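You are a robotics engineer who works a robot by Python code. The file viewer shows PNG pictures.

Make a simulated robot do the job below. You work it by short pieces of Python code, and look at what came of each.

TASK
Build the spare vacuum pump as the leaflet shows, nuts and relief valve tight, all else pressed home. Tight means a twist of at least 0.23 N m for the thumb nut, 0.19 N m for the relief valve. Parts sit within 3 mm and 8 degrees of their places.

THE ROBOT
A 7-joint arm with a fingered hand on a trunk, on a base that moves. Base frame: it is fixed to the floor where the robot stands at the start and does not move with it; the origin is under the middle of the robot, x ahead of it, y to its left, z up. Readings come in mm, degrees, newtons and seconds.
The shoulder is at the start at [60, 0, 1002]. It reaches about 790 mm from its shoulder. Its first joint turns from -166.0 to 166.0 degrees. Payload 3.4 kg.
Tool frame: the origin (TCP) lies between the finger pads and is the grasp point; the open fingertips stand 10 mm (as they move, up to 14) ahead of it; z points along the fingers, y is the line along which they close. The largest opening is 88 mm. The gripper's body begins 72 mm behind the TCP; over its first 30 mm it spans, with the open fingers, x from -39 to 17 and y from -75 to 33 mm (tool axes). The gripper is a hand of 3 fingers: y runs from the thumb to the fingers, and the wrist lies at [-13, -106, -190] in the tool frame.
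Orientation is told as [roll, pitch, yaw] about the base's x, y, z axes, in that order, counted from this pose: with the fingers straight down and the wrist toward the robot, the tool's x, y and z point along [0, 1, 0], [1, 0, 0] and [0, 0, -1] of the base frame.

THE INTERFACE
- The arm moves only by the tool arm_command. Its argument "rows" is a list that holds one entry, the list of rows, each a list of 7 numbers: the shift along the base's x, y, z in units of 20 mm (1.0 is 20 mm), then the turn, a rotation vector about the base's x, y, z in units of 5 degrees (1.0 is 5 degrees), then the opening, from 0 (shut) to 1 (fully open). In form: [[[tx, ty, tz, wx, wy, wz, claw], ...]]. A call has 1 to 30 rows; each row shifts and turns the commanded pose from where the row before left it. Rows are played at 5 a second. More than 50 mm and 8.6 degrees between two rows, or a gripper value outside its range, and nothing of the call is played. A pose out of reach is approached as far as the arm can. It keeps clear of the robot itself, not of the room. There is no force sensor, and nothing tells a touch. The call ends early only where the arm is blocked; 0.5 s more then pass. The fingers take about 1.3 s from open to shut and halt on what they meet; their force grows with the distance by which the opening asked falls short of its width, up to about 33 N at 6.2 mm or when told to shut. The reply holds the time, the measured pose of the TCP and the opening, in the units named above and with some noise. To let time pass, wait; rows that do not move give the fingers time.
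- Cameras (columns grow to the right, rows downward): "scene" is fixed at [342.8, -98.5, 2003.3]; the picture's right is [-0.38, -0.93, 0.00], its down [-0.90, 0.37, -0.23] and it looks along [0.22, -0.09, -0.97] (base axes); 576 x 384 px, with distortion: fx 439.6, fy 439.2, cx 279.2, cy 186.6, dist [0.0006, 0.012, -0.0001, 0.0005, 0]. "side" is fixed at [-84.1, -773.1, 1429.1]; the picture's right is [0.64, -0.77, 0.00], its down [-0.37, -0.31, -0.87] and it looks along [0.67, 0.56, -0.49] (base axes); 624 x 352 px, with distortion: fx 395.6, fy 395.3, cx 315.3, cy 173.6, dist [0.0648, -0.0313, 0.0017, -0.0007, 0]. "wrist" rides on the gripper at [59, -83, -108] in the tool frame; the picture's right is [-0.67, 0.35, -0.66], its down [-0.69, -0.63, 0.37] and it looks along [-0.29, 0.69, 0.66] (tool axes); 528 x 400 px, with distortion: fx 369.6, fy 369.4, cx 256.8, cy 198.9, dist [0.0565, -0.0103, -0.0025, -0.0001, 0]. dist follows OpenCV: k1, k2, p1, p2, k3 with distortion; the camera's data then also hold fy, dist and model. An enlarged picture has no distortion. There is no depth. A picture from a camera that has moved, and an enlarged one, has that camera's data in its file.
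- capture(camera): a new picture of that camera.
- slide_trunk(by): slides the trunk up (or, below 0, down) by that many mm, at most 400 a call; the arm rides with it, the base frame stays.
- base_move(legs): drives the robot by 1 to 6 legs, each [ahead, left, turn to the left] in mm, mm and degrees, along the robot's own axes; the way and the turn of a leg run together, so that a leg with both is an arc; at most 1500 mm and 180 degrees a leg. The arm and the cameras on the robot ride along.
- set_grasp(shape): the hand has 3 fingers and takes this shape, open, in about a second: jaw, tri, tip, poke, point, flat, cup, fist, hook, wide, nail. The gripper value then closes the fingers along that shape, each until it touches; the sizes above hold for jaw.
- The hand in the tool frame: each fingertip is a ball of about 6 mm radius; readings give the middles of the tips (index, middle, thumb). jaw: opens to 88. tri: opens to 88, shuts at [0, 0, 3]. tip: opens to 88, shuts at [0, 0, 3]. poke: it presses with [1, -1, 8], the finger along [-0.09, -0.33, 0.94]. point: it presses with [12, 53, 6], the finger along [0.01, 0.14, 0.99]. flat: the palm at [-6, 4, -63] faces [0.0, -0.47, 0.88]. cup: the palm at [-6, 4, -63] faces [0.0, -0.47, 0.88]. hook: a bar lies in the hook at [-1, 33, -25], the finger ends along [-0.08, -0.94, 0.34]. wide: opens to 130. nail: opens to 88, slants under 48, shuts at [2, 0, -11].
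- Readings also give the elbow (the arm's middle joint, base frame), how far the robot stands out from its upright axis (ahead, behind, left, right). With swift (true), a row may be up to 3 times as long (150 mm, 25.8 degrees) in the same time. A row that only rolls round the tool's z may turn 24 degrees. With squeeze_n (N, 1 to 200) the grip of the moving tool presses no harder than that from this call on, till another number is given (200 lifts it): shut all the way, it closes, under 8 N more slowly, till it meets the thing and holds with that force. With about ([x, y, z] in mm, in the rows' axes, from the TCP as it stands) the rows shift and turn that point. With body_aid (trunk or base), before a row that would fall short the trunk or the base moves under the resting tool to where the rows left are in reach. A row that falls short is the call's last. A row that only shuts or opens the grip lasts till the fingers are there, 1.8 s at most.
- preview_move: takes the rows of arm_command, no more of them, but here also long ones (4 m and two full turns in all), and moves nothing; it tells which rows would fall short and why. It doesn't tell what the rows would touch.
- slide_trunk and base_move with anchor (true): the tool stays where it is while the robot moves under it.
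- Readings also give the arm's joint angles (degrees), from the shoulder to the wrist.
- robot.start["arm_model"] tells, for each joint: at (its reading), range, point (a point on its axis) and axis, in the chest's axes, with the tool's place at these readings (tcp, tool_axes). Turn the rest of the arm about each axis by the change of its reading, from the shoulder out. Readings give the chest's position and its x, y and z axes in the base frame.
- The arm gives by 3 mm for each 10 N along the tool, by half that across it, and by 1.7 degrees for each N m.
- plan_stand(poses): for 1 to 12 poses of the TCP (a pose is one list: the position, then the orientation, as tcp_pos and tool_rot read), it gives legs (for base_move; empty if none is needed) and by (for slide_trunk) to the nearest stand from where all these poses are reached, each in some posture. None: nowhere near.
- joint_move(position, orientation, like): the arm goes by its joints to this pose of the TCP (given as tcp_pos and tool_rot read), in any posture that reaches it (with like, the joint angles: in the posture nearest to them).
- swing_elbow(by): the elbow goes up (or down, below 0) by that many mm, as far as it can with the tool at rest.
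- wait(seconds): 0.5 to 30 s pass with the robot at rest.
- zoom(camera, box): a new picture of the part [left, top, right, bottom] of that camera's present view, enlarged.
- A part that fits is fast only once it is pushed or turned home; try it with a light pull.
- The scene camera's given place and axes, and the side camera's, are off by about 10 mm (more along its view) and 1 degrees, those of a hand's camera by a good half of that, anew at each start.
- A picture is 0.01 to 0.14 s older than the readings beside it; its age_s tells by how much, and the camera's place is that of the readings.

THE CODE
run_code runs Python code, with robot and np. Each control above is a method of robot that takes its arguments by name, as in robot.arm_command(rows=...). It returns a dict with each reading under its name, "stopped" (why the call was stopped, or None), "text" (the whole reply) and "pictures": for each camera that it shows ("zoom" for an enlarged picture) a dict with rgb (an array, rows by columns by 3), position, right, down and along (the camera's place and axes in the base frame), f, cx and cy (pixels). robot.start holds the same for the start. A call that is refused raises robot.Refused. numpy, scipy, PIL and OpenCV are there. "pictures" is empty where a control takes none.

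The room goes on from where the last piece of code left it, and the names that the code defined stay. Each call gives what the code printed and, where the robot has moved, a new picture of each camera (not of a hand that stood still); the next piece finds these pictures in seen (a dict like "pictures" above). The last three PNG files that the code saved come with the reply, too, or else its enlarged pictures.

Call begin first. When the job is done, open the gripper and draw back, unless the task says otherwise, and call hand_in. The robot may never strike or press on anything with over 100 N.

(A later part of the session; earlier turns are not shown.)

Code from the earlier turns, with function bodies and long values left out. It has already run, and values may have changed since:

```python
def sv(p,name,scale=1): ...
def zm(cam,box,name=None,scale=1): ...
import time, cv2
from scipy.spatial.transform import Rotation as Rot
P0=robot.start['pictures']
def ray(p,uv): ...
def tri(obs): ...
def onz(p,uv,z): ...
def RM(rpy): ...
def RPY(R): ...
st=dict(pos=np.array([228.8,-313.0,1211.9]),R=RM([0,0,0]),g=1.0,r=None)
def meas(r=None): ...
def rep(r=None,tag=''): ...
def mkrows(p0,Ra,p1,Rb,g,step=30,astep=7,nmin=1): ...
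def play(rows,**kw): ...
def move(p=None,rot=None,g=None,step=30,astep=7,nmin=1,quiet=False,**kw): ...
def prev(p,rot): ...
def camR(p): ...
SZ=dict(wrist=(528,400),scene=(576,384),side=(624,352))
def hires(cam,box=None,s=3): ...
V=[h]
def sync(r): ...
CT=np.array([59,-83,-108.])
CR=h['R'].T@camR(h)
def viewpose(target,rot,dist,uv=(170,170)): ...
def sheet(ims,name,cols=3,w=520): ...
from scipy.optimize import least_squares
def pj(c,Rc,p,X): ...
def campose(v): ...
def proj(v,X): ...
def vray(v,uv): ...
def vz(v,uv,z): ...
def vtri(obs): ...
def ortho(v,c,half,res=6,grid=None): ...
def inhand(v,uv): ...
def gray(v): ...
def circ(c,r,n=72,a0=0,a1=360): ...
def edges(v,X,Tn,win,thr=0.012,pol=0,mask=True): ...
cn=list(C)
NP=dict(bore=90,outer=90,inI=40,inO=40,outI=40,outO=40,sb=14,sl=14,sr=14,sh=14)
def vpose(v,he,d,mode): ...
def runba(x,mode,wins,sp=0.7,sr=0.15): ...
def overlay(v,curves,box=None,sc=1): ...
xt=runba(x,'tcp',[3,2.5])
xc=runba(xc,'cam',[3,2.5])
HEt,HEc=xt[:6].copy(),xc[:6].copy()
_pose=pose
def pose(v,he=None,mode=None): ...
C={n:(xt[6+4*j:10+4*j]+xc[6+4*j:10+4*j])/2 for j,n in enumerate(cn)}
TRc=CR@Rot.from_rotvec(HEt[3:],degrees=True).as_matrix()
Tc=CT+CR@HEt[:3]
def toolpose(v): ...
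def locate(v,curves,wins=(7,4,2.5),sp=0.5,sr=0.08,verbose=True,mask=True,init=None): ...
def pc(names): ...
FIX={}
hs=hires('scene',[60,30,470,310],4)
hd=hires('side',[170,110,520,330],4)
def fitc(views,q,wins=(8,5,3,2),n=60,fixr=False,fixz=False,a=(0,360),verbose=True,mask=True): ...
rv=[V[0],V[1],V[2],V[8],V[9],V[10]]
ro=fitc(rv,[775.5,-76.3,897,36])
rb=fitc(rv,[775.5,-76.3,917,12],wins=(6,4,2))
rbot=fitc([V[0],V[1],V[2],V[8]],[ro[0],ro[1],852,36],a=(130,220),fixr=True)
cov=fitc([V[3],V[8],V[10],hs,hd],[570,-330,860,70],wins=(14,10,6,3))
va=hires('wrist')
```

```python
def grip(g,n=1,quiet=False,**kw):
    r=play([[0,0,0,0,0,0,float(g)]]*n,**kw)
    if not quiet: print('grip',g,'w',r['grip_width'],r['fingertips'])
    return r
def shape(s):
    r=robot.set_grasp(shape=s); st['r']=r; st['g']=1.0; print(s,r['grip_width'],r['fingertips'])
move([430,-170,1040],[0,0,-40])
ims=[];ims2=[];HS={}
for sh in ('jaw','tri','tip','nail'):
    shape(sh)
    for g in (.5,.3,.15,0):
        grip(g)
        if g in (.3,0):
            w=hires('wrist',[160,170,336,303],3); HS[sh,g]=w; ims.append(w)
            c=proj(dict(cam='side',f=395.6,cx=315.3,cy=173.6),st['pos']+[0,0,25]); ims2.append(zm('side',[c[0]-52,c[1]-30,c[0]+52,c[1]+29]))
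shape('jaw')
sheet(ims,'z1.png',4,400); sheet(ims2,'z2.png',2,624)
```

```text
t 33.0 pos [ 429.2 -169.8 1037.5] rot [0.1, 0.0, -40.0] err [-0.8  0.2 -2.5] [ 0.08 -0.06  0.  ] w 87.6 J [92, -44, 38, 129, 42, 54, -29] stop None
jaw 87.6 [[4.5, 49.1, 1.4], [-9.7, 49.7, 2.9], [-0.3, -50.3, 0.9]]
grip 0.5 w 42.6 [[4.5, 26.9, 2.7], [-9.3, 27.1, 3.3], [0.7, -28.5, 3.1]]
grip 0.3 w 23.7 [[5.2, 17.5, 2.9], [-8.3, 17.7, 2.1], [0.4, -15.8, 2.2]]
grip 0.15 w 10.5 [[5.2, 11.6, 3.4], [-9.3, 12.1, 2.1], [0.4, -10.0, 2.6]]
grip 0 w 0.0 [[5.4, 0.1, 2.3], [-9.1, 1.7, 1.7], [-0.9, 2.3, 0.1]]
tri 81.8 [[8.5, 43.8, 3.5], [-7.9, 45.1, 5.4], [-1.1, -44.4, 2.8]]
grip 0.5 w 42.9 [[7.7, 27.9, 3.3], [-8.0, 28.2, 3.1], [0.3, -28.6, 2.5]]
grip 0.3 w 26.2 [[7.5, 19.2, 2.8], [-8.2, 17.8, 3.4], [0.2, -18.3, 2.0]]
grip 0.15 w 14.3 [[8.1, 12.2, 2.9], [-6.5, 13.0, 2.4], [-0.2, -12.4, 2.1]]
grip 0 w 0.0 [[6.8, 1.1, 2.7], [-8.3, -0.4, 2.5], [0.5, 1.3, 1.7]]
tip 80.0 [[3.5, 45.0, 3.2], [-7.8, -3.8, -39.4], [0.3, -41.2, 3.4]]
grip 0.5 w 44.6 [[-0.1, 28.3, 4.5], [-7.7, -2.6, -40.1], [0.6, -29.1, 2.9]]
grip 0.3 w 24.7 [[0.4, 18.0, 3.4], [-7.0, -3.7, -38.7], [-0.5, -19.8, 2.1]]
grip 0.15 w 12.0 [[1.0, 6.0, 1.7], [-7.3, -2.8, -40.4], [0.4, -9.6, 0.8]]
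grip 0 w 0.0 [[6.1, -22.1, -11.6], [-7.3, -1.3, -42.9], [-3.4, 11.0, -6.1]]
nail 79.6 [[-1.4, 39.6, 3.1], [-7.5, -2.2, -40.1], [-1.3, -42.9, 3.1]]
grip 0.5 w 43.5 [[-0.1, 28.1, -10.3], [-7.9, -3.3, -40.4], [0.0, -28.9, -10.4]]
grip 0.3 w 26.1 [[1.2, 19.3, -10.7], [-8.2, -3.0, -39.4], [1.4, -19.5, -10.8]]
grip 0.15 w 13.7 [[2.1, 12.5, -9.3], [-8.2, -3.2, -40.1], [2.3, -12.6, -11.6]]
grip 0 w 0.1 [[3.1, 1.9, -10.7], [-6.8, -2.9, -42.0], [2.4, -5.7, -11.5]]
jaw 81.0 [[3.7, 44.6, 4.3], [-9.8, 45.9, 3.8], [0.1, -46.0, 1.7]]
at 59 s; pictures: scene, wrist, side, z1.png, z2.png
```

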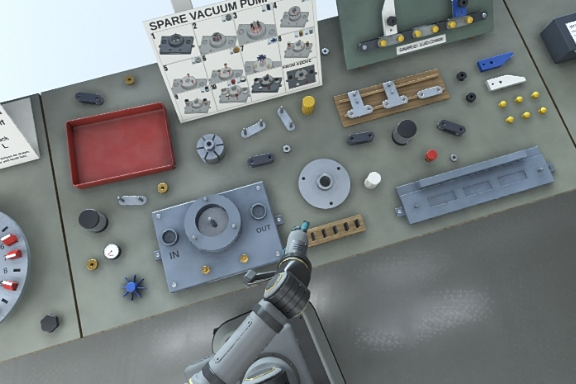

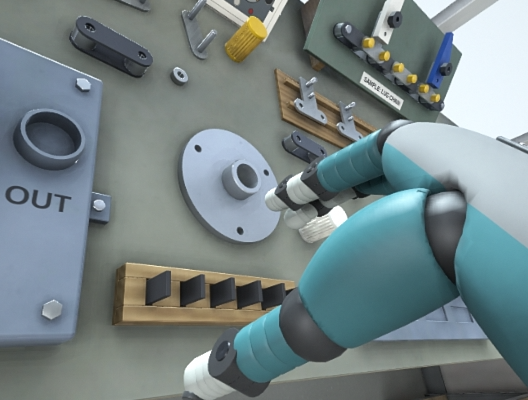

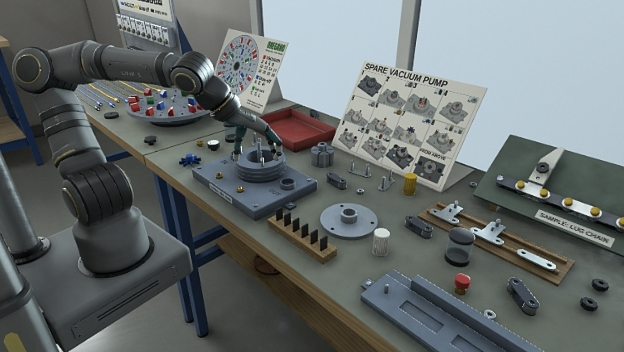

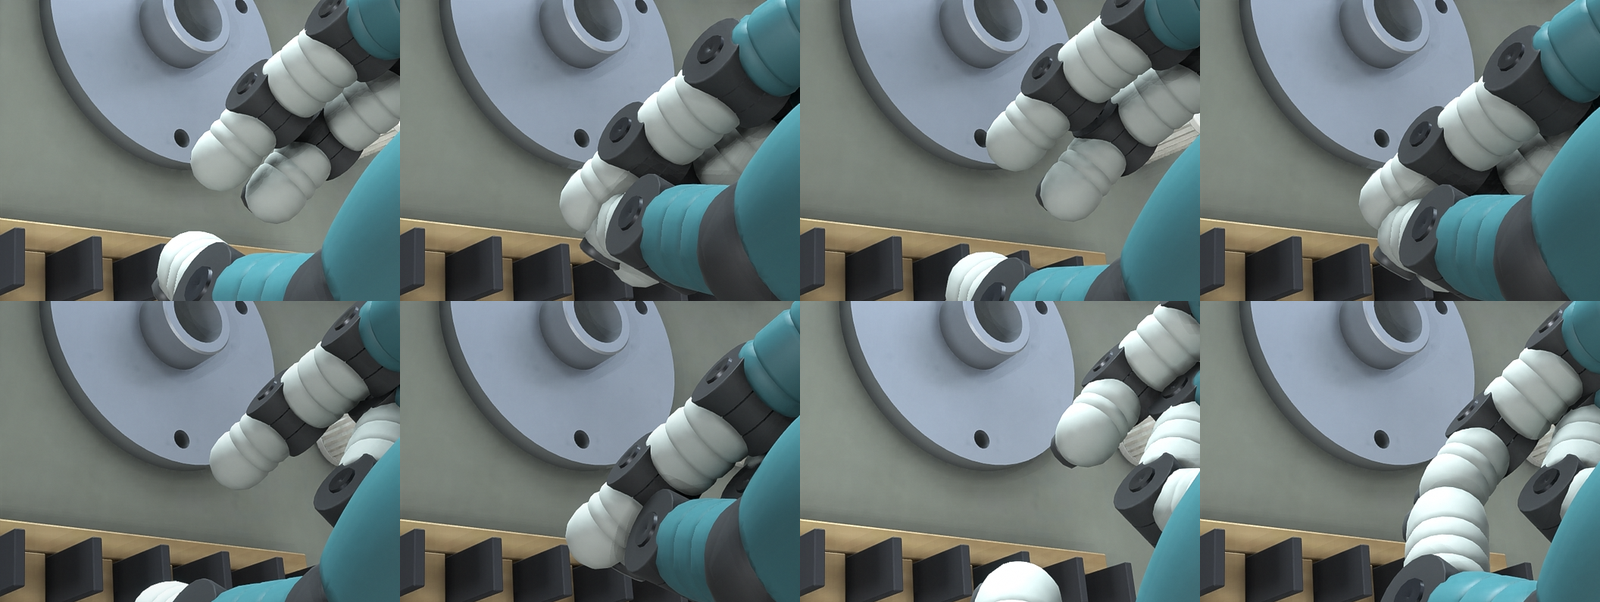

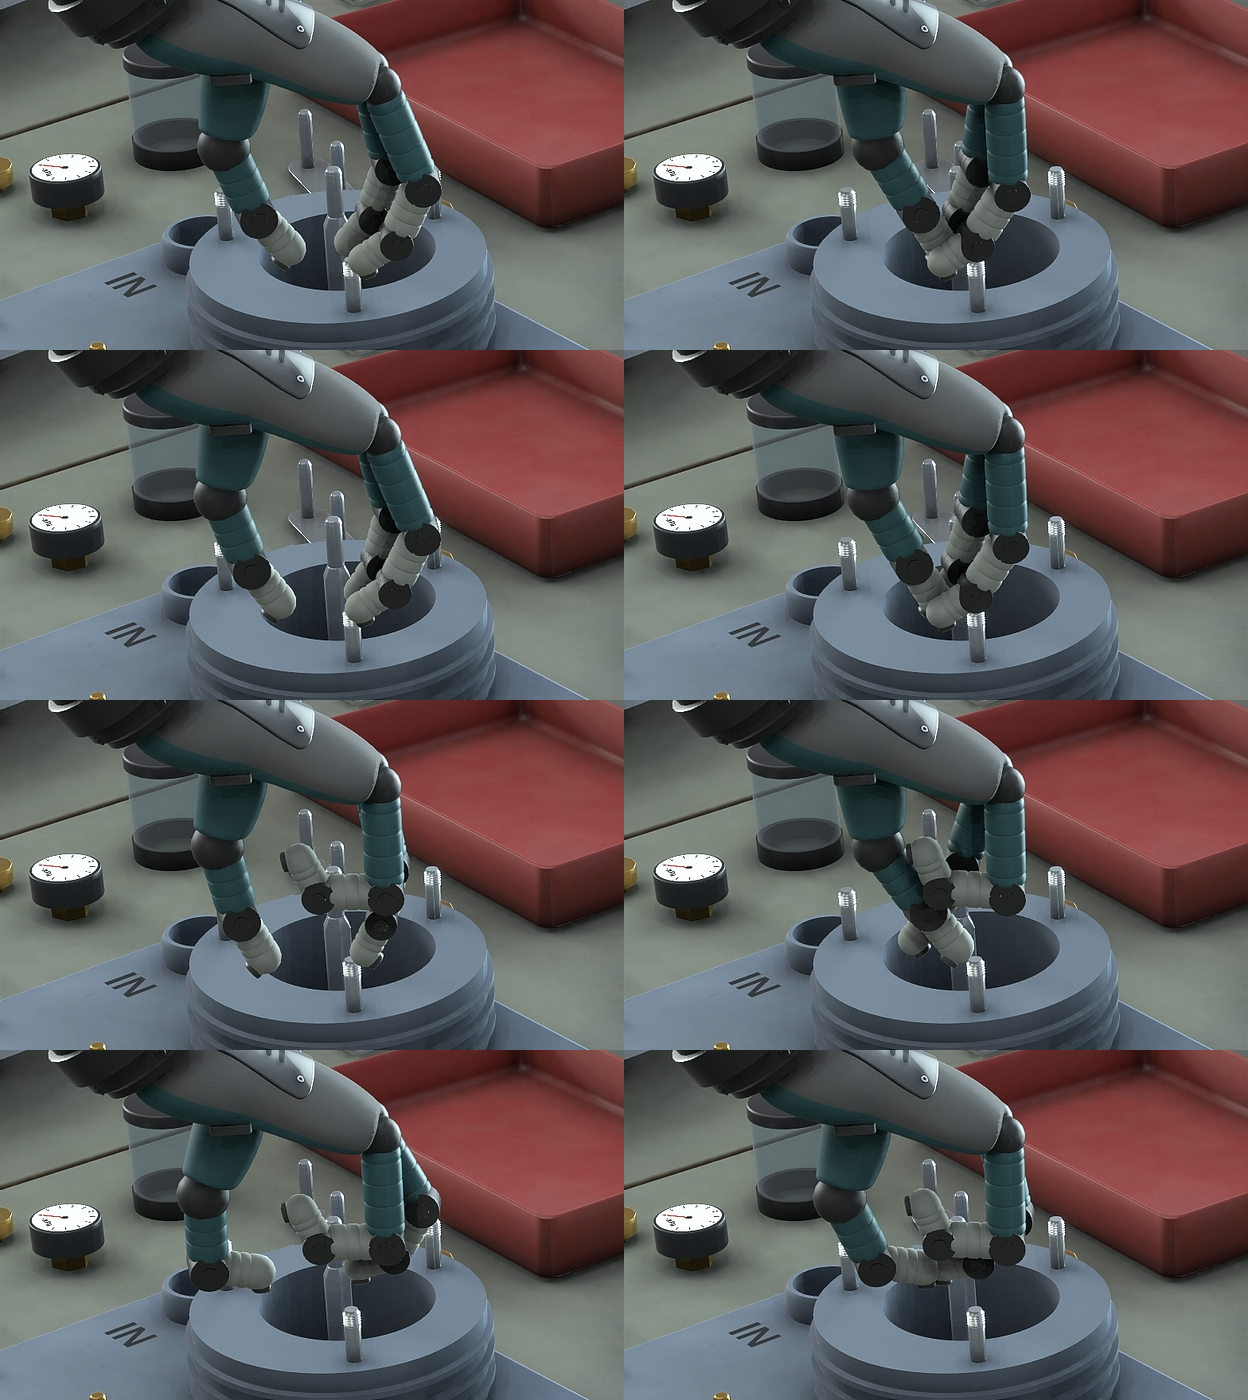

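```python
def wait(s=.5):
    st['r']=robot.wait(seconds=s); return st['r']
def look(box=(110,150,370,400),s=4): return hires('wrist',list(box),s)
def est():
    p=zm('wrist',[200,200,376,333]); p['cam']='wrist'; p['tcp'],p['R']=meas(); return toolpose(p)
def fixview(cam,X,half=60,s=6):
    b=P0[cam]; v=dict(cam=cam,f=b['f'],cx=b['cx'],cy=b['cy']); c=proj(v,np.array(X,float)); W,H=SZ[cam]
    hp=half*b['f']/np.linalg.norm(np.array(X)-FIX[cam][0])
    return hires(cam,[max(0,c[0]-hp),max(0,c[1]-hp),min(W,c[0]+hp),min(H,c[1]+hp)],s)
def crop(v,X,half,out=500):
    c=proj(v,np.array(X,float)); hp=half*v['f']/np.linalg.norm(np.array(X)-campose(v)[0]); k=out/(2*hp)
    M=np.array([[k,0,out/2-k*c[0]],[0,k,out/2-k*c[1]]]); o={a:b for a,b in v.items() if a!='g'}
    o['c'],o['Rc']=campose(v)
    o.update(rgb=cv2.warpAffine(v['rgb'],M,(out,out),flags=cv2.INTER_CUBIC),f=v['f']*k,cx=k*v['cx']+M[0,2],cy=k*v['cy']+M[1,2]); return o
def draw(v,curves,col=(255,0,0)):
    im=np.ascontiguousarray((v['rgb']).copy())
    for X in curves:
        for u in proj(v,np.atleast_2d(X)):
            if abs(u).max()<1e4: cv2.circle(im,(int(u[0]*8),int(u[1]*8)),9,col,-1,cv2.LINE_AA,3)
    return im
shape('tri'); grip(.6)
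move([600,-100,1050],[0,0,0]); move([777,-78,1000]); move([777,-78,945],step=20); wait()
v=look((100,150,370,400),3); print(toolpose(v)[0])
q=fitc([v],ro,fixr=True,fixz=True); q2=fitc([v],rb,fixr=True,fixz=True,wins=(6,4,2))
sv(draw(v,[circ(q[:3],q[3])[0],circ(q2[:3],q2[3])[0]]),'z1.png')
```

```text
tri 86.7 [[7.3, 46.5, 2.4], [-8.0, 49.4, 2.8], [-0.2, -50.3, 0.9]]
grip 0.6 w 52.9 [[7.6, 33.2, 3.9], [-7.4, 32.4, 2.5], [0.1, -32.3, 3.0]]
 t 63.2 pos [ 598.4  -98.9 1046.9] rot [-0.1, -0.1, -0.2] err [-1.6  1.1 -3.1] [-0.1 -0.1 -0.2] w 53.3 J [119, -10, 93, 100, 32, 48, -37] stop None
 t 65.1 pos [777.8 -78.3 998. ] rot [0.0, 0.0, -0.3] err [ 0.8 -0.3 -2. ] [-0.   0.  -0.3] w 53.3 J [164, -60, 108, 48, 75, 66, -32] stop None
 t 67.1 pos [775.6 -79.1 943. ] rot [0.0, -0.2, -0.2] err [-1.4 -1.1 -2. ] [-0.  -0.2 -0.2] w 53.3 J [160, -62, 110, 58, 78, 59, -39] stop None
[775.09 -78.23 943.04]
circle [777.52 -77.8  895.37  36.09] inl 0 / 0
circle [772.69 -82.9  914.58  14.11] inl 5 / 7
at 68 s; pictures: scene, wrist, side, z1.png
```

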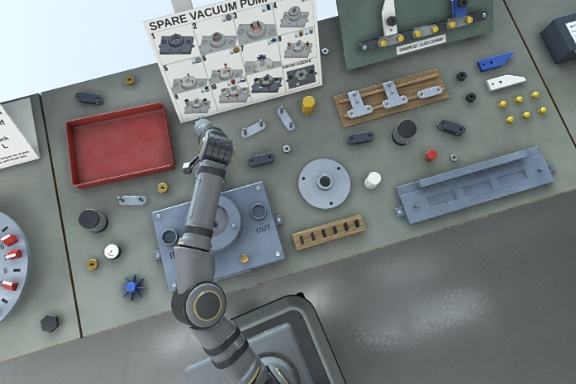

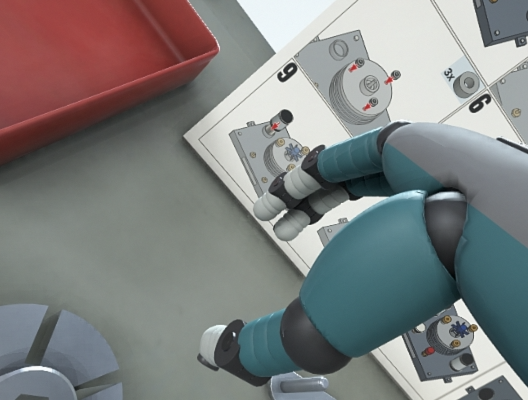

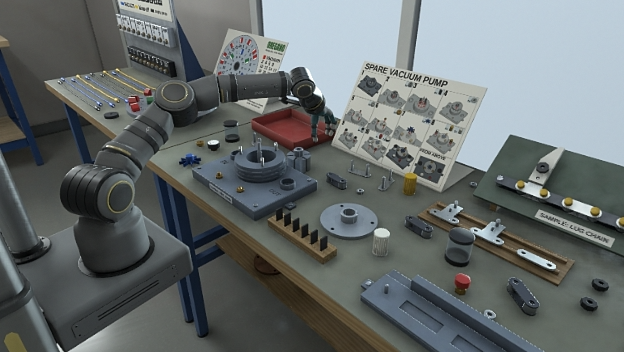

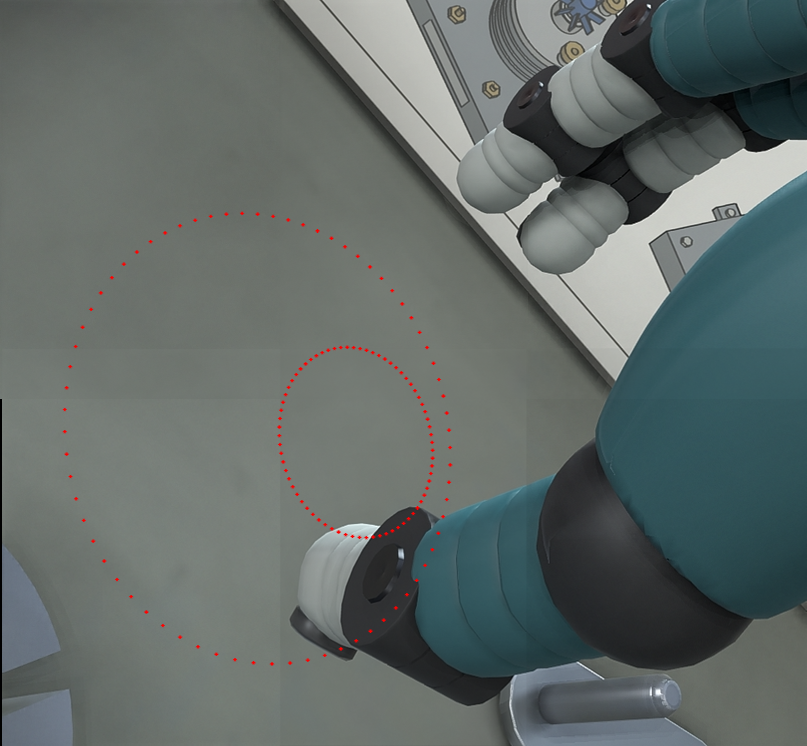

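```python
print(st['r']['text'])
a=hires('side',[230,80,430,200],4); sv(a,'z1.png')
b=hires('scene',[140,90,330,220],4); sv(b,'z2.png')
v=hires('wrist',None,2); sv(v,'z3.png')
```

```text
time: 67.6
tcp_pos: [775.6, -79.2, 943.0]
tool_rot: [0.0, -0.1, -0.2]
grip_width: 53.3
shape: tri
fingertips: [[7.2, 31.6, 4.1], [-7.4, 32.4, 2.5], [0.1, -33.0, 3.1]]
joint angles: [159.7, -61.7, 110.0, 58.1, 78.0, 59.0, -38.6]
elbow: [392.4, 52.4, 1113.3]
trunk travel left (down, up): [-475.0, 115.0]
robot x, y, heading: [102.8, -0.6, -0.1]
stands out: [734.0, 245.0, 240.0, 238.0]
chest position: [101.3, -0.4, 1001.9]
chest axes: [[1.0, 0.0018, -0.0002], [-0.0018, 1.0, -0.0005], [0.0002, 0.0005, 1.0]]
at 68 s; pictures: z1.png, z2.png, z3.png
```

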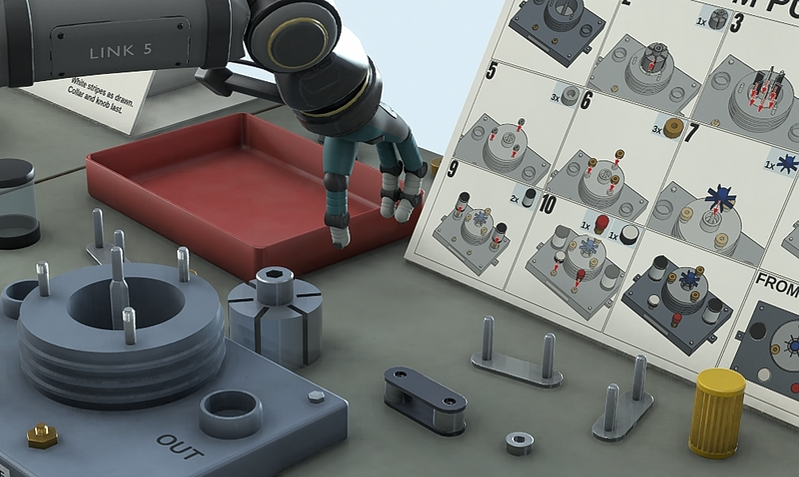

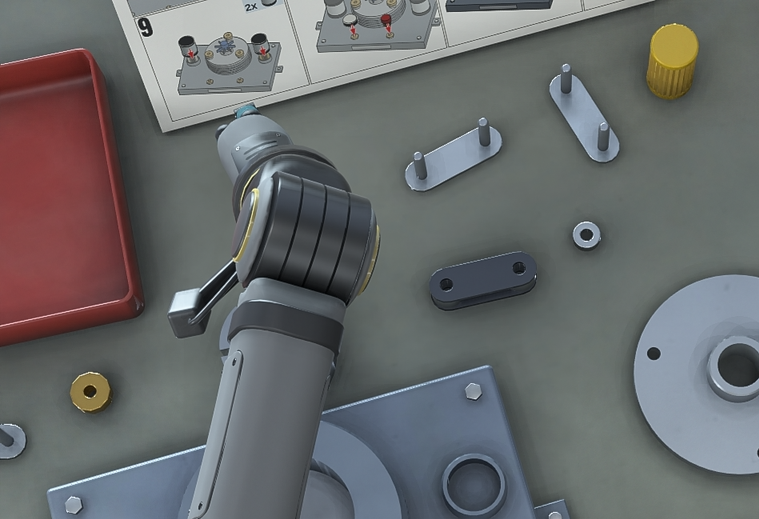

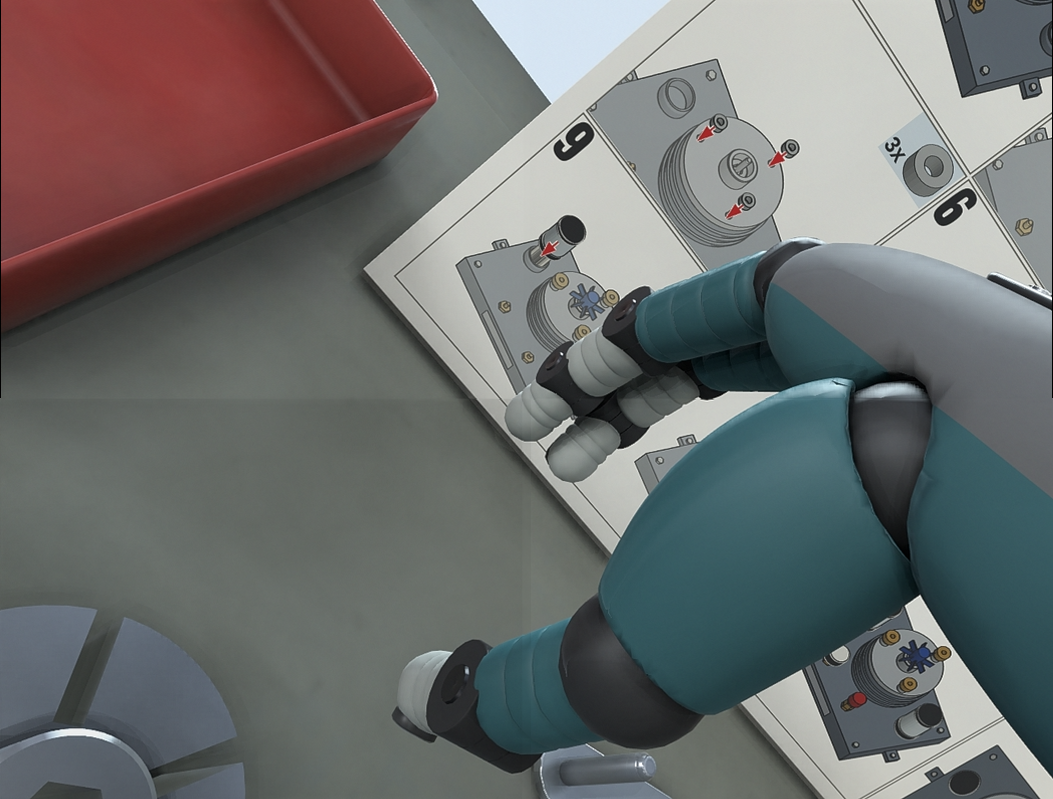

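```python
AM=robot.start['arm_model']
AX=np.array(AM['axis']);AX/=np.linalg.norm(AX,axis=1)[:,None];PT=np.array(AM['point']);Q0=np.array(AM['at']);RNG=np.array(AM['range'])
def fk(q,chest=None,pts=False):
    cp,cR=chest if chest is not None else (np.array(st['r']['chest position']),np.array(st['r']['chest axes']).T)
    R=np.eye(3);t=np.zeros(3);P=[]
    for i in range(7):
        P.append(cp+cR@(R@PT[i]+t))
        Ri=Rot.from_rotvec(AX[i]*(q[i]-Q0[i]),degrees=True).as_matrix()
        t=t+R@(PT[i]-Ri@PT[i]);R=R@Ri
    p=cp+cR@(R@np.array(AM['tcp'])+t);Rt=cR@R@np.array(AM['tool_axes']).T
    return (p,Rt,P) if pts else (p,Rt)
def ik(p,rot,q0,w=None,chest=None):
    R=np.array(rot) if np.ndim(rot)==2 else RM(rot); w=np.array(w if w is not None else [0,0,.02,0,0,0,0])
    def res(q):
        a,b=fk(q,chest); return np.r_[a-p,5*Rot.from_matrix(b@R.T).as_rotvec(degrees=True),w*(q-q0)]
    s=least_squares(res,np.clip(q0,RNG[:,0]+1,RNG[:,1]-1),bounds=(RNG[:,0],RNG[:,1])); return s.x,np.linalg.norm(s.fun[:6])
print(fk(st['r']['joint angles'])[0],st['r']['tcp_pos'])
move([760,-78,1020],step=15); move([680,-60,1100],step=15)
qn=np.array([5,30,0,70,0,60,0.])
for p,rot in (([680,-60,1100],[0,0,0]),([690,-40,910],[0,0,0]),([575,-15,950],[0,0,0]),([575,-15,950],[0,0,90]),([575,-15,950],[0,0,-90]),([575,-15,950],[0,0,150]),([575,-15,950],[0,0,-150]),([450,-330,890],[0,0,-96])):
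    print(p,rot,ik(np.array(p),rot,qn))
```

```text
[777.27 -79.47 942.96] [775.6, -79.2, 943.0]
 t 70.2 pos [ 759.7  -76.5 1017.7] rot [0.0, -0.1, -0.3] err [-0.3  1.5 -2.3] [-0.  -0.1 -0.3] w 53.3 J [160, -56, 106, 53, 74, 67, -34] stop None
 t 72.3 pos [ 679.2  -60.1 1096.9] rot [0.0, -0.2, -0.2] err [-0.8 -0.1 -3.1] [-0.  -0.2 -0.2] w 53.3 J [141, -42, 93, 70, 64, 72, -37] stop None
[680, -60, 1100] [0, 0, 0] (array([ 10.07,  17.25,   0.  ,  69.98,   7.23,  56.37, -11.99]), np.float64(2.7431807432450927e-13))
[690, -40, 910] [0, 0, 0] (array([  7.17,  24.49,   0.  ,  95.38,  10.7 ,  23.68, -15.45]), np.float64(2.555590215363925e-13))
[575, -15, 950] [0, 0, 0] (array([  5.2 ,  -2.77,   0.  , 122.44,   7.74,  23.61, -11.15]), np.float64(1.3722734098679132e-13))
[575, -15, 950] [0, 0, 90] (array([  15.91,   25.1 ,    0.  ,   86.69,   35.85,   81.7 , -115.49]), np.float64(2.7090967772034103e-13))
[575, -15, 950] [0, 0, -90] (array([-12.73,  18.27,  -0.  ,  96.43, -36.89,  77.7 , 114.99]), np.float64(4.445807072632239e-13))
[575, -15, 950] [0, 0, 150] (array([   6.42,   43.17,    0.  ,   58.39,   15.17,  112.31, -154.84]), np.float64(1.6835624229381689e-12))
[575, -15, 950] [0, 0, -150] (array([ -5.54,  39.24,  -0.  ,  64.8 , -15.27, 109.72, 154.84]), np.float64(3.138990912222641e-13))
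[450, -330, 890] [0, 0, -96] (array([ 38.  ,  14.5 ,  -0.  , 113.85, -49.94,  41.82,  93.64]), np.float64(2.8113291872576585e-12))
at 72 s; pictures: scene, wrist, side
```

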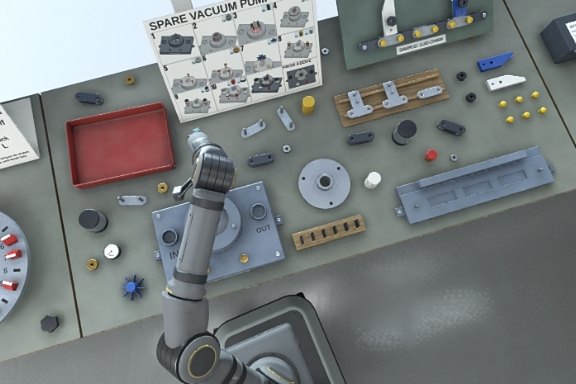

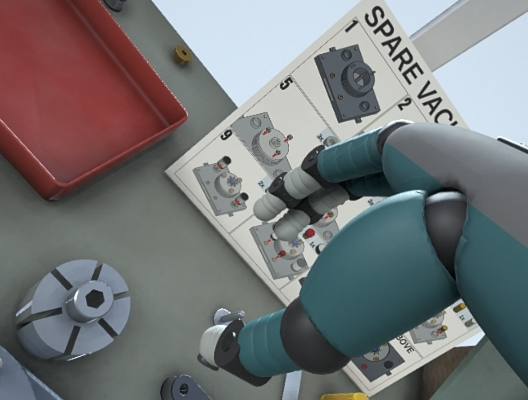

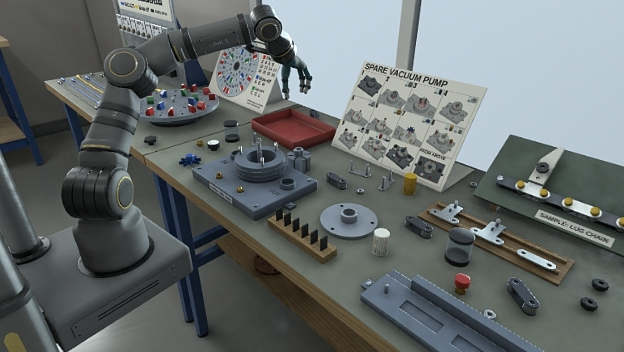

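```python
move([650,-60,1200],step=20)
q,e=ik(np.array([650,-60,1200]),[0,0,0],qn); print(q,e)
r=robot.joint_move(position=[650,-60,1200],orientation=[0,0,0],like=[float(a) for a in q]); print(r['text']); sync(r)
st['pos']=np.array([650,-60,1200.]); st['R']=RM([0,0,0])
r=robot.base_move(legs=[[-70,0,0]]); sync(r); rep()
```

```text
t 74.0 pos [ 647.8  -59.6 1199.2] rot [-0.1, -0.2, -0.3] err [-2.2  0.4 -0.8] [-0.1 -0.2 -0.3] w 53.3 J [152, -36, 93, 49, 62, 88, -27] stop None
[ 10.83  18.71   0.    48.47   6.64  76.37 -10.16] 3.4479993443763825e-13
time: 77.9
tcp_pos: [649.7, -60.5, 1198.4]
tool_rot: [-0.1, 0.0, -0.2]
grip_width: 53.3
shape: tri
fingertips: [[7.2, 31.6, 4.1], [-7.4, 32.4, 2.5], [0.1, -33.0, 3.1]]
joint angles: [11.6, 19.3, 1.2, 47.7, 6.0, 76.6, -9.9]
elbow: [275.3, -21.1, 1236.0]
trunk travel left (down, up): [-475.0, 115.0]
robot x, y, heading: [102.8, -0.6, -0.1]
stands out: [608.0, 245.0, 240.0, 238.0]
chest position: [101.0, -0.4, 1001.8]
chest axes: [[1.0, 0.0018, 0.0002], [-0.0018, 1.0, -0.0004], [-0.0002, 0.0004, 1.0]]
 t 79.2 pos [ 579.4  -59.7 1199.9] rot [0.0, -0.1, -0.2] err [0. 0. 0.] [0. 0. 0.] w 53.3 J [12, 19, 1, 48, 6, 76, -10] stop None
at 79 s; pictures: scene, wrist, side
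```

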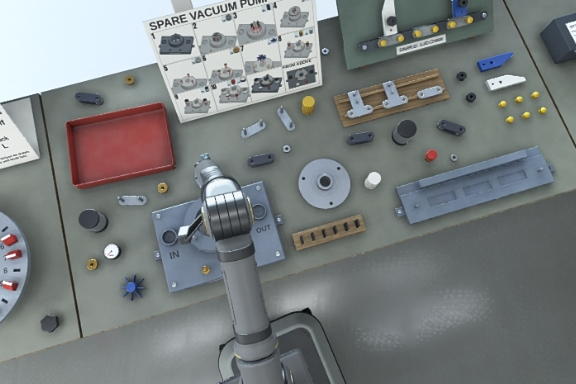

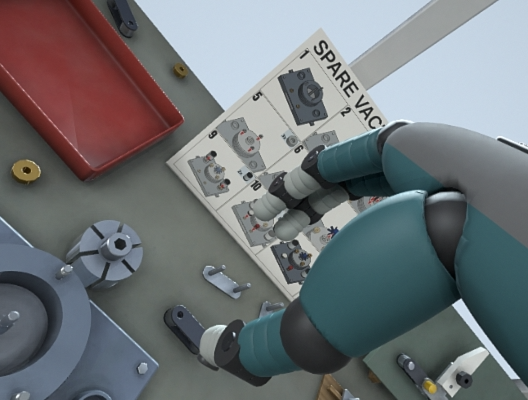

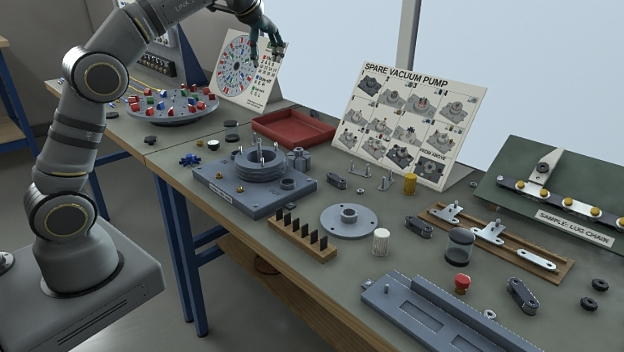

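```python
move([590,-60,1060],[0,0,0],step=25); wait()
v=hires('wrist',[0,110,264,400],4); locate(v,pc(cn))
d=fixview('side',[690,-50,890],70)
X=vz(d,proj(d,np.array([690,-50,915.])),915); sv(v,'z1.png')
sv(ortho(v,[690,-50,895.3],60,7,10),'z2.png')
```

```text
t 81.0 pos [ 589.8  -60.2 1060.2] rot [0.0, 0.0, -0.2] err [-0.2 -0.2  0.2] [ 0.  -0.  -0.2] w 53.3 J [12, 12, 2, 84, 8, 47, -14] stop None
locate [-0.31  0.7   0.42  0.    0.07  0.05] inl 114 / 128
at 82 s; pictures: scene, wrist, side, z1.png, z2.png
```

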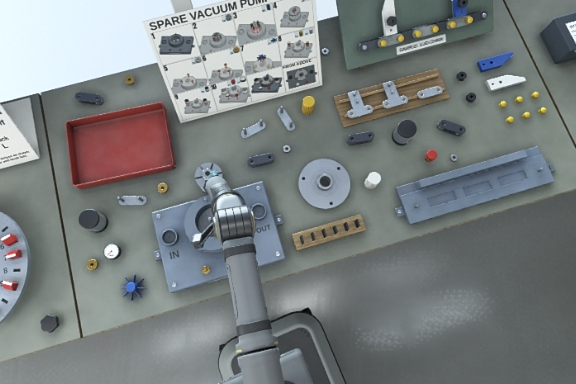

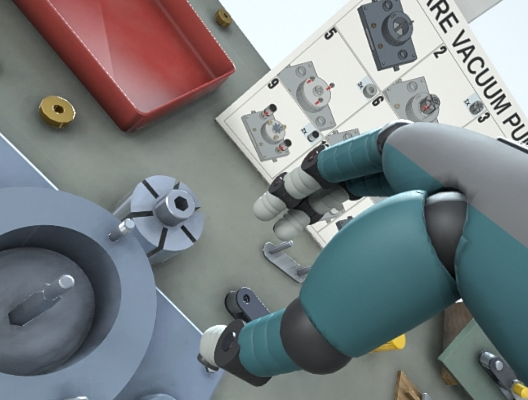

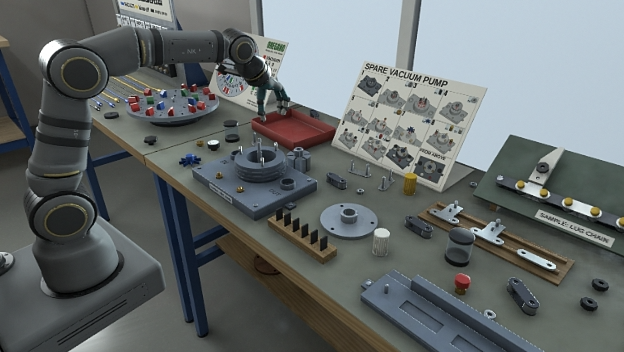

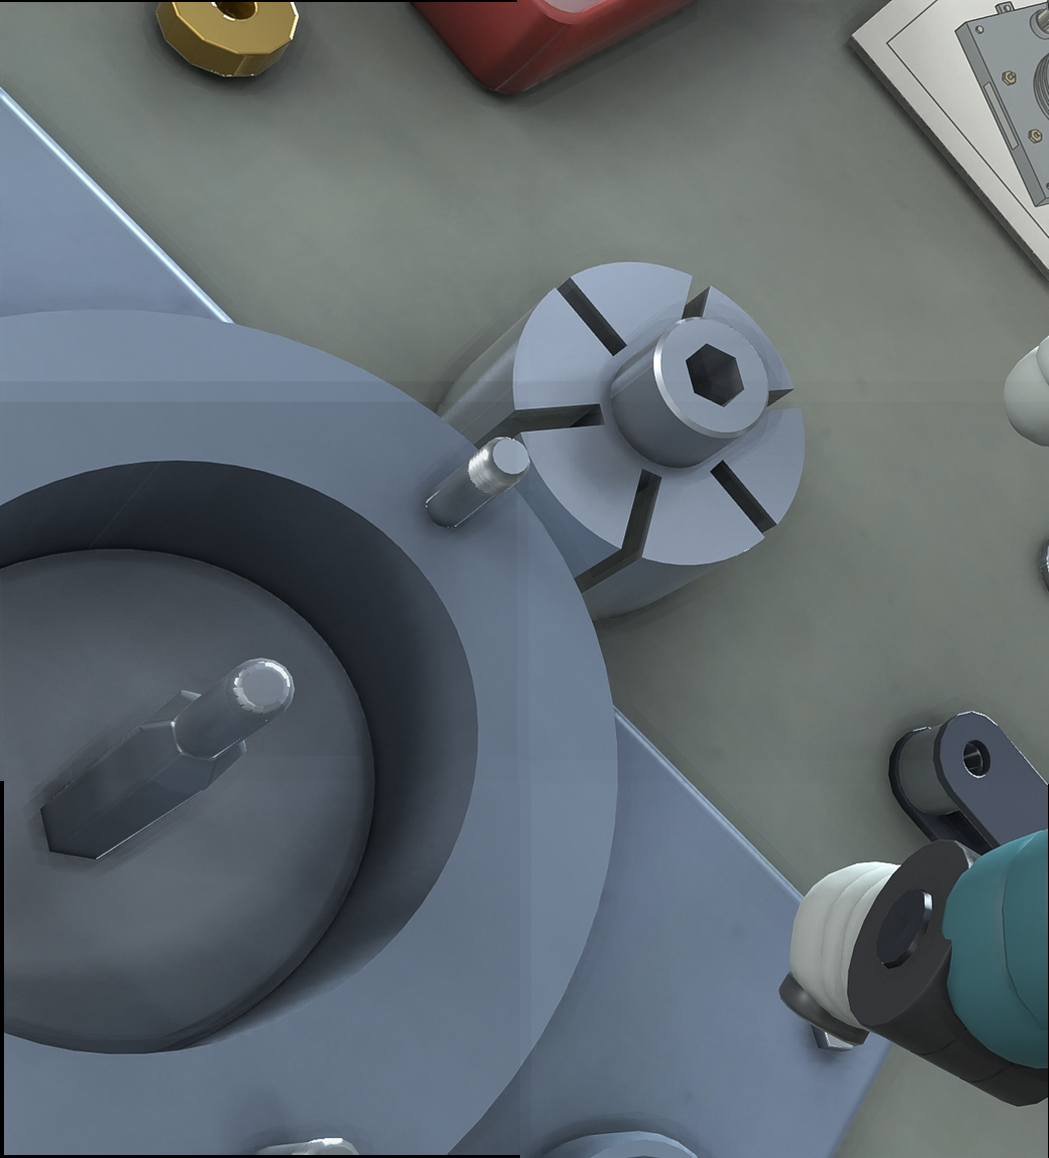

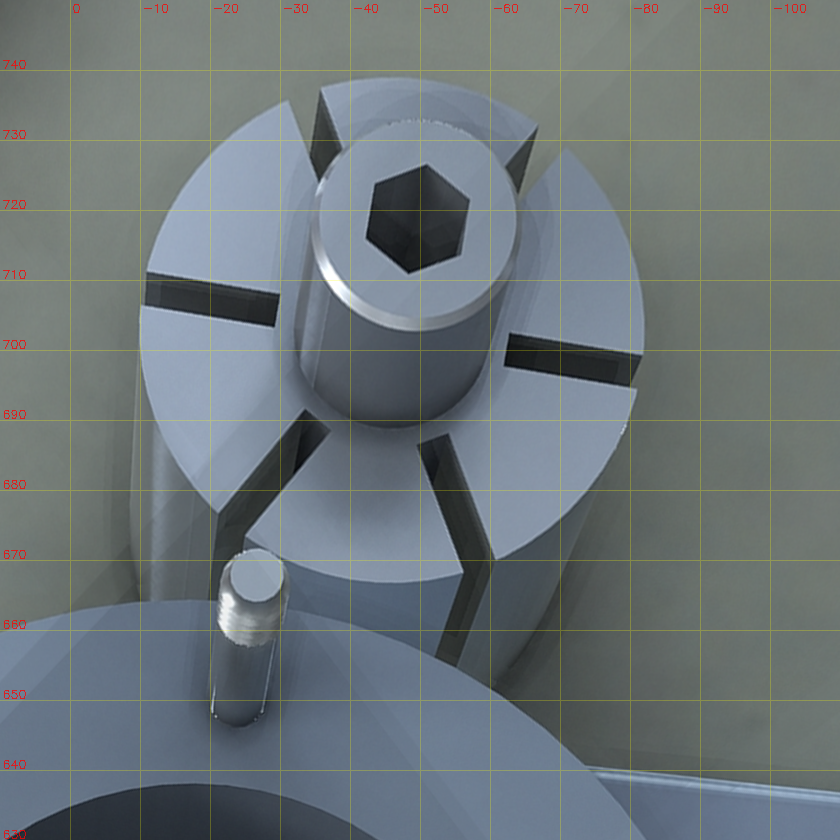

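```python
def seg(a,b,n=8,m=0.1):
    a,b=np.array(a,float),np.array(b,float); t=np.linspace(m,1-m,n)[:,None]; d=(b-a)/np.linalg.norm(b-a)
    return a+t*(b-a),np.tile(d,(n,1))
def Rz(a): return Rot.from_euler('z',a,degrees=True).as_matrix()
def ring(r,z,n=48,c=(0,0),vis='all'):
    X,Tn=circ([c[0],c[1],z],r,n)
    def f(cam):
        if vis=='all': return X,Tn
        nr=(X-[c[0],c[1],z])/r; k=((cam-X)*nr).sum(1); k=k>0 if vis=='front' else k<0
        return X[k],Tn[k]
    return f
def sil(r,z0,z1,n=10,c=(0,0)):
    def f(cam):
        d=cam[:2]-np.array(c); L=np.linalg.norm(d); a=np.arctan2(d[1],d[0]); b=np.arccos(min(1,r/L)); o=[]
        for t in (a+b,a-b):
            p=np.array(c)+r*np.array([np.cos(t),np.sin(t)]); o.append(seg([*p,z0],[*p,z1],n))
        return np.concatenate([k[0] for k in o]),np.concatenate([k[1] for k in o])
    return f
def line(a,b,n=8,nrm=None):
    X,Tn=seg(a,b,n)
    def f(cam):
        if nrm is not None and not any(np.dot(cam-X[0],k)>0 for k in np.atleast_2d(nrm)): return X[:0],Tn[:0]
        return X,Tn
    return f
def mpts(model,v,p,R):
    cam=R.T@(campose(v)[0]-p); o=[f(cam) for f in model]
    return np.concatenate([k[0] for k in o]),np.concatenate([k[1] for k in o])
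def fitm(model,views,p,R,sig=(5,5,5,3,3,3),wins=(10,6,3,2),verbose=True,thr=0.012,pivot=(0,0,0),occ=None):
    p=np.array(p,float); d=np.zeros(6); sig=np.array(sig,float); pv=np.array(pivot,float)
    def f(d):
        Rn=Rot.from_rotvec(d[3:],degrees=True).as_matrix()@R; return p+R@pv+d[:3]-Rn@pv,Rn
    for win in wins:
        pp,RR=f(d); O=[]
        for v in views:
            X,Tn=mpts(model,v,pp,RR); w=win if v['cam']=='wrist' else max(2,win*.5)
            Xw=pp+X@RR.T
            e,nr,ok=edges(v,Xw,Tn@RR.T,w,thr,mask=False)
            if occ is not None: ok&=~occ(v,Xw)
            O.append((v,X[ok],e[ok],nr[ok],max(.5,w/5)))
        def rr(d):
            pp,RR=f(d); return [((proj(v,pp+X@RR.T)-e)*nr).sum(1) for v,X,e,nr,sc in O]
        def res(d):
            return np.concatenate([np.sign(r)*np.sqrt(np.log1p((r/o[4])**2)) for r,o in zip(rr(d),O)]+[d/sig])
        d=least_squares(res,d,x_scale=np.minimum(sig,1)).x
    pp,RR=f(d)
    if verbose: print('fit',pp,'rpy',Rot.from_matrix(RR).as_euler('xyz',degrees=True),'inl',[(int((abs(r)<.8).sum()),len(r)) for r in rr(d)])
    return pp,RR
def show(model,v,p,R,half=50,ctr=(0,0,0),out=520):
    X,_=mpts(model,v,p,R); return draw(crop(v,p+R@np.array(ctr,float),half,out),[p+X@R.T])
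ROT=[ring(36,45.1,72),ring(36,0,48,vis='front'),ring(14,64.2,30,vis='front'),sil(36,0,45)]
for k in range(6):
    Rk=Rz(30+60*k)
    for sg in (-1,1):
        ROT.append(line(Rk@[16.5,sg*2.4,45.1],Rk@[36,sg*2.4,45.1],8)); ROT.append(line(Rk@[35.9,sg*2.4,0],Rk@[35.9,sg*2.4,45],8,Rk@[1,0,0]))
    ROT.append(line(Rz(60*k)@[7.45,0,65.1],Rz(60*k+60)@[7.45,0,65.1],4))
FLAT=(5,5,.01,.01,.01,5)
rp,rR=fitm(ROT,[v],[703,-46,850.2],Rz(-10),FLAT)
move([703,-46,1010],[0,0,-4],step=20); move([703,-46,945],step=15); wait()
v=look((60,150,370,400),3); rp,rR=fitm(ROT,[v],rp,rR,FLAT); print(toolpose(v)[0])
sv(show(ROT,v,rp,rR,60,(0,0,45),700),'z1.png')
```

```text
fit [702.81 -45.99 850.2 ] rpy [-0.   -0.01 -9.57] inl [(214, 225)]
 t 83.5 pos [ 702.4  -45.7 1009.2] rot [-0.3, 0.1, -3.9] err [-0.6  0.3 -0.8] [-0.29  0.12  0.1 ] w 53.3 J [5, 41, -1, 50, 2, 52, -3] stop None
 t 85.1 pos [704.4 -45.1 945. ] rot [-0.2, 0.0, -3.9] err [1.4 0.9 0. ] [-0.2   0.01  0.1 ] w 53.3 J [6, 42, 0, 61, 2, 40, -3] stop None
fit [702.46 -45.51 850.21] rpy [-0.01 -0.01 -9.59] inl [(208, 237)]
[703.77 -45.2  945.25]
at 86 s; pictures: scene, wrist, side, z1.png
```

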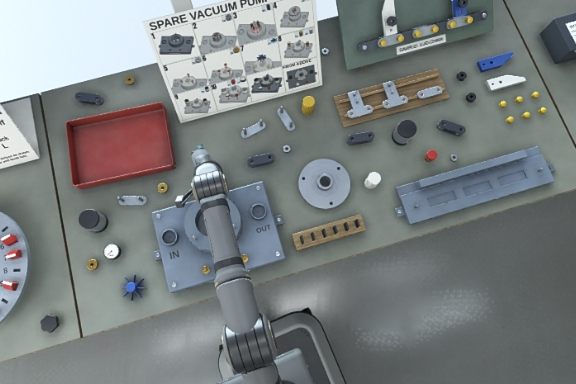

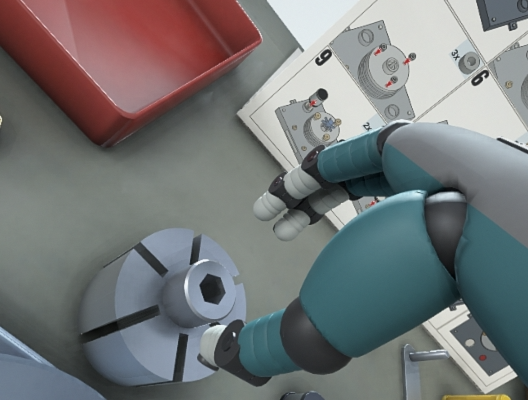

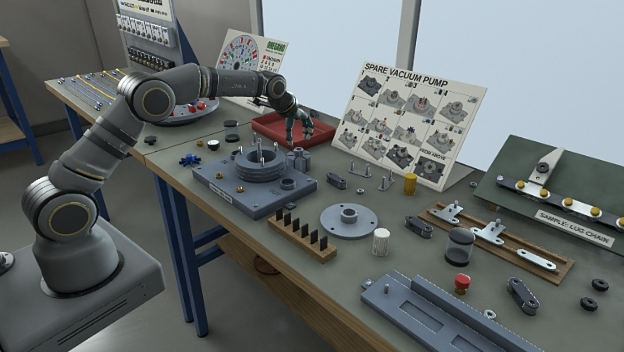

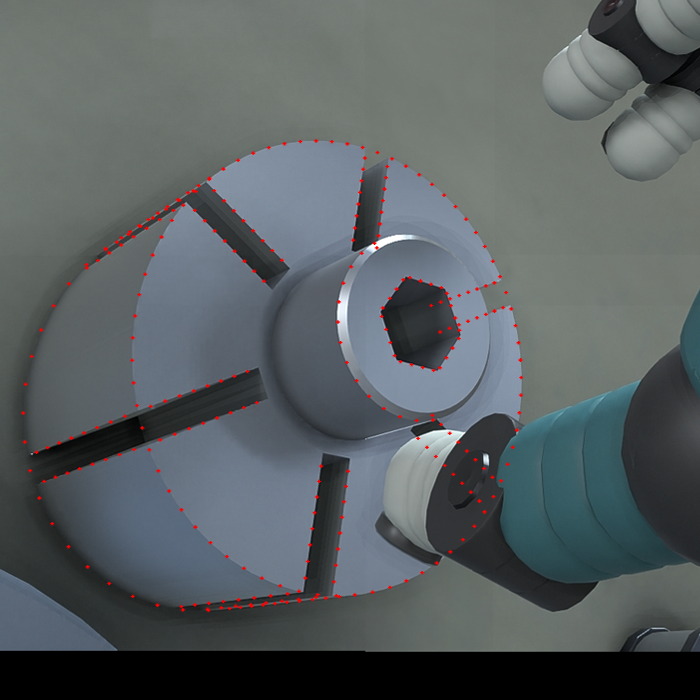

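```python
def goto(p,rot=None,step=15,tol=.5,it=2,**kw):
    p=np.array(p,float); R=st['R'] if rot is None else (np.array(rot) if np.ndim(rot)==2 else RM(rot))
    e=est()[0]-st['pos']; e=np.clip(e,-2,2)
    move(p-e,R,step=step,quiet=True,**kw)
    for i in range(it):
        e=est()[0]-p
        if np.linalg.norm(e)<tol or np.linalg.norm(e)>4: break
        move(st['pos']-e,quiet=True)
    a,b=est(); print('goto',p,'at',a,RPY(b),'cmd',st['pos'],'w',st['r']['grip_width'],'J',np.round(st['r']['joint angles']).astype(int).tolist()); return a,b
grip(.52)
goto([702.0,-45.6,909.5],step=10)
grip(0,squeeze_n=25); wait(); print(st['r']['fingertips']); rep()
v=look((100,150,370,400),3); fitm(ROT,[v],rp,rR)
move(st['pos']+[0,0,25],step=6); wait(); print(st['r']['fingertips'])
v=look((100,150,370,400),3); d=fixview('side',rp+[0,0,55],60)
p1,R1=fitm(ROT,[v,d],rp+[0,0,25],rR,pivot=(0,0,55))
sheet([show(ROT,k,p1,R1,60,(0,0,45),700) for k in (v,d)],'z1.png',2,700)
```

```text
grip 0.52 w 44.8 [[6.9, 28.4, 3.8], [-6.9, 28.9, 2.7], [0.8, -29.1, 2.8]]
goto [702.  -45.6 909.5] at [701.54 -47.68 908.95] [-0.28  0.05 -3.97] cmd [702.31 -47.14 909.19] w 45.3 J [6, 43, 0, 66, 2, 34, -4]
grip 0 w 16.9 [[8.4, 13.6, 4.9], [-7.9, 13.3, 1.9], [-1.5, -15.3, 2.0]]
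[[8.4, 13.6, 4.9], [-7.9, 13.3, 1.9], [-1.5, -15.3, 2.0]]
 t 91.3 pos [702.1 -47.6 908.6] rot [-0.2, 0.1, -3.8] err [-0.21 -0.46 -0.59] [-0.19  0.11  0.2 ] w 17.1 J [6, 43, 0, 66, 2, 34, -4] stop None
fit [701.79 -46.35 850.35] rpy [-0.15  0.02 -9.57] inl [(198, 229)]
 t 93.0 pos [703.1 -47.2 935.1] rot [0.0, 0.1, -3.8] err [ 0.79 -0.06  0.91] [0.01 0.1  0.2 ] w 14.2 J [6, 42, 0, 63, 2, 38, -3] stop None
[[2.8, 15.7, 3.7], [-7.4, 11.6, 1.4], [-1.8, -14.4, 1.8]]
fit [701.94 -43.6  875.98] rpy [ 0.99 -0.22 -8.84] inl [(25, 40), (62, 122)]
at 93 s; pictures: scene, wrist, side, z1.png
```

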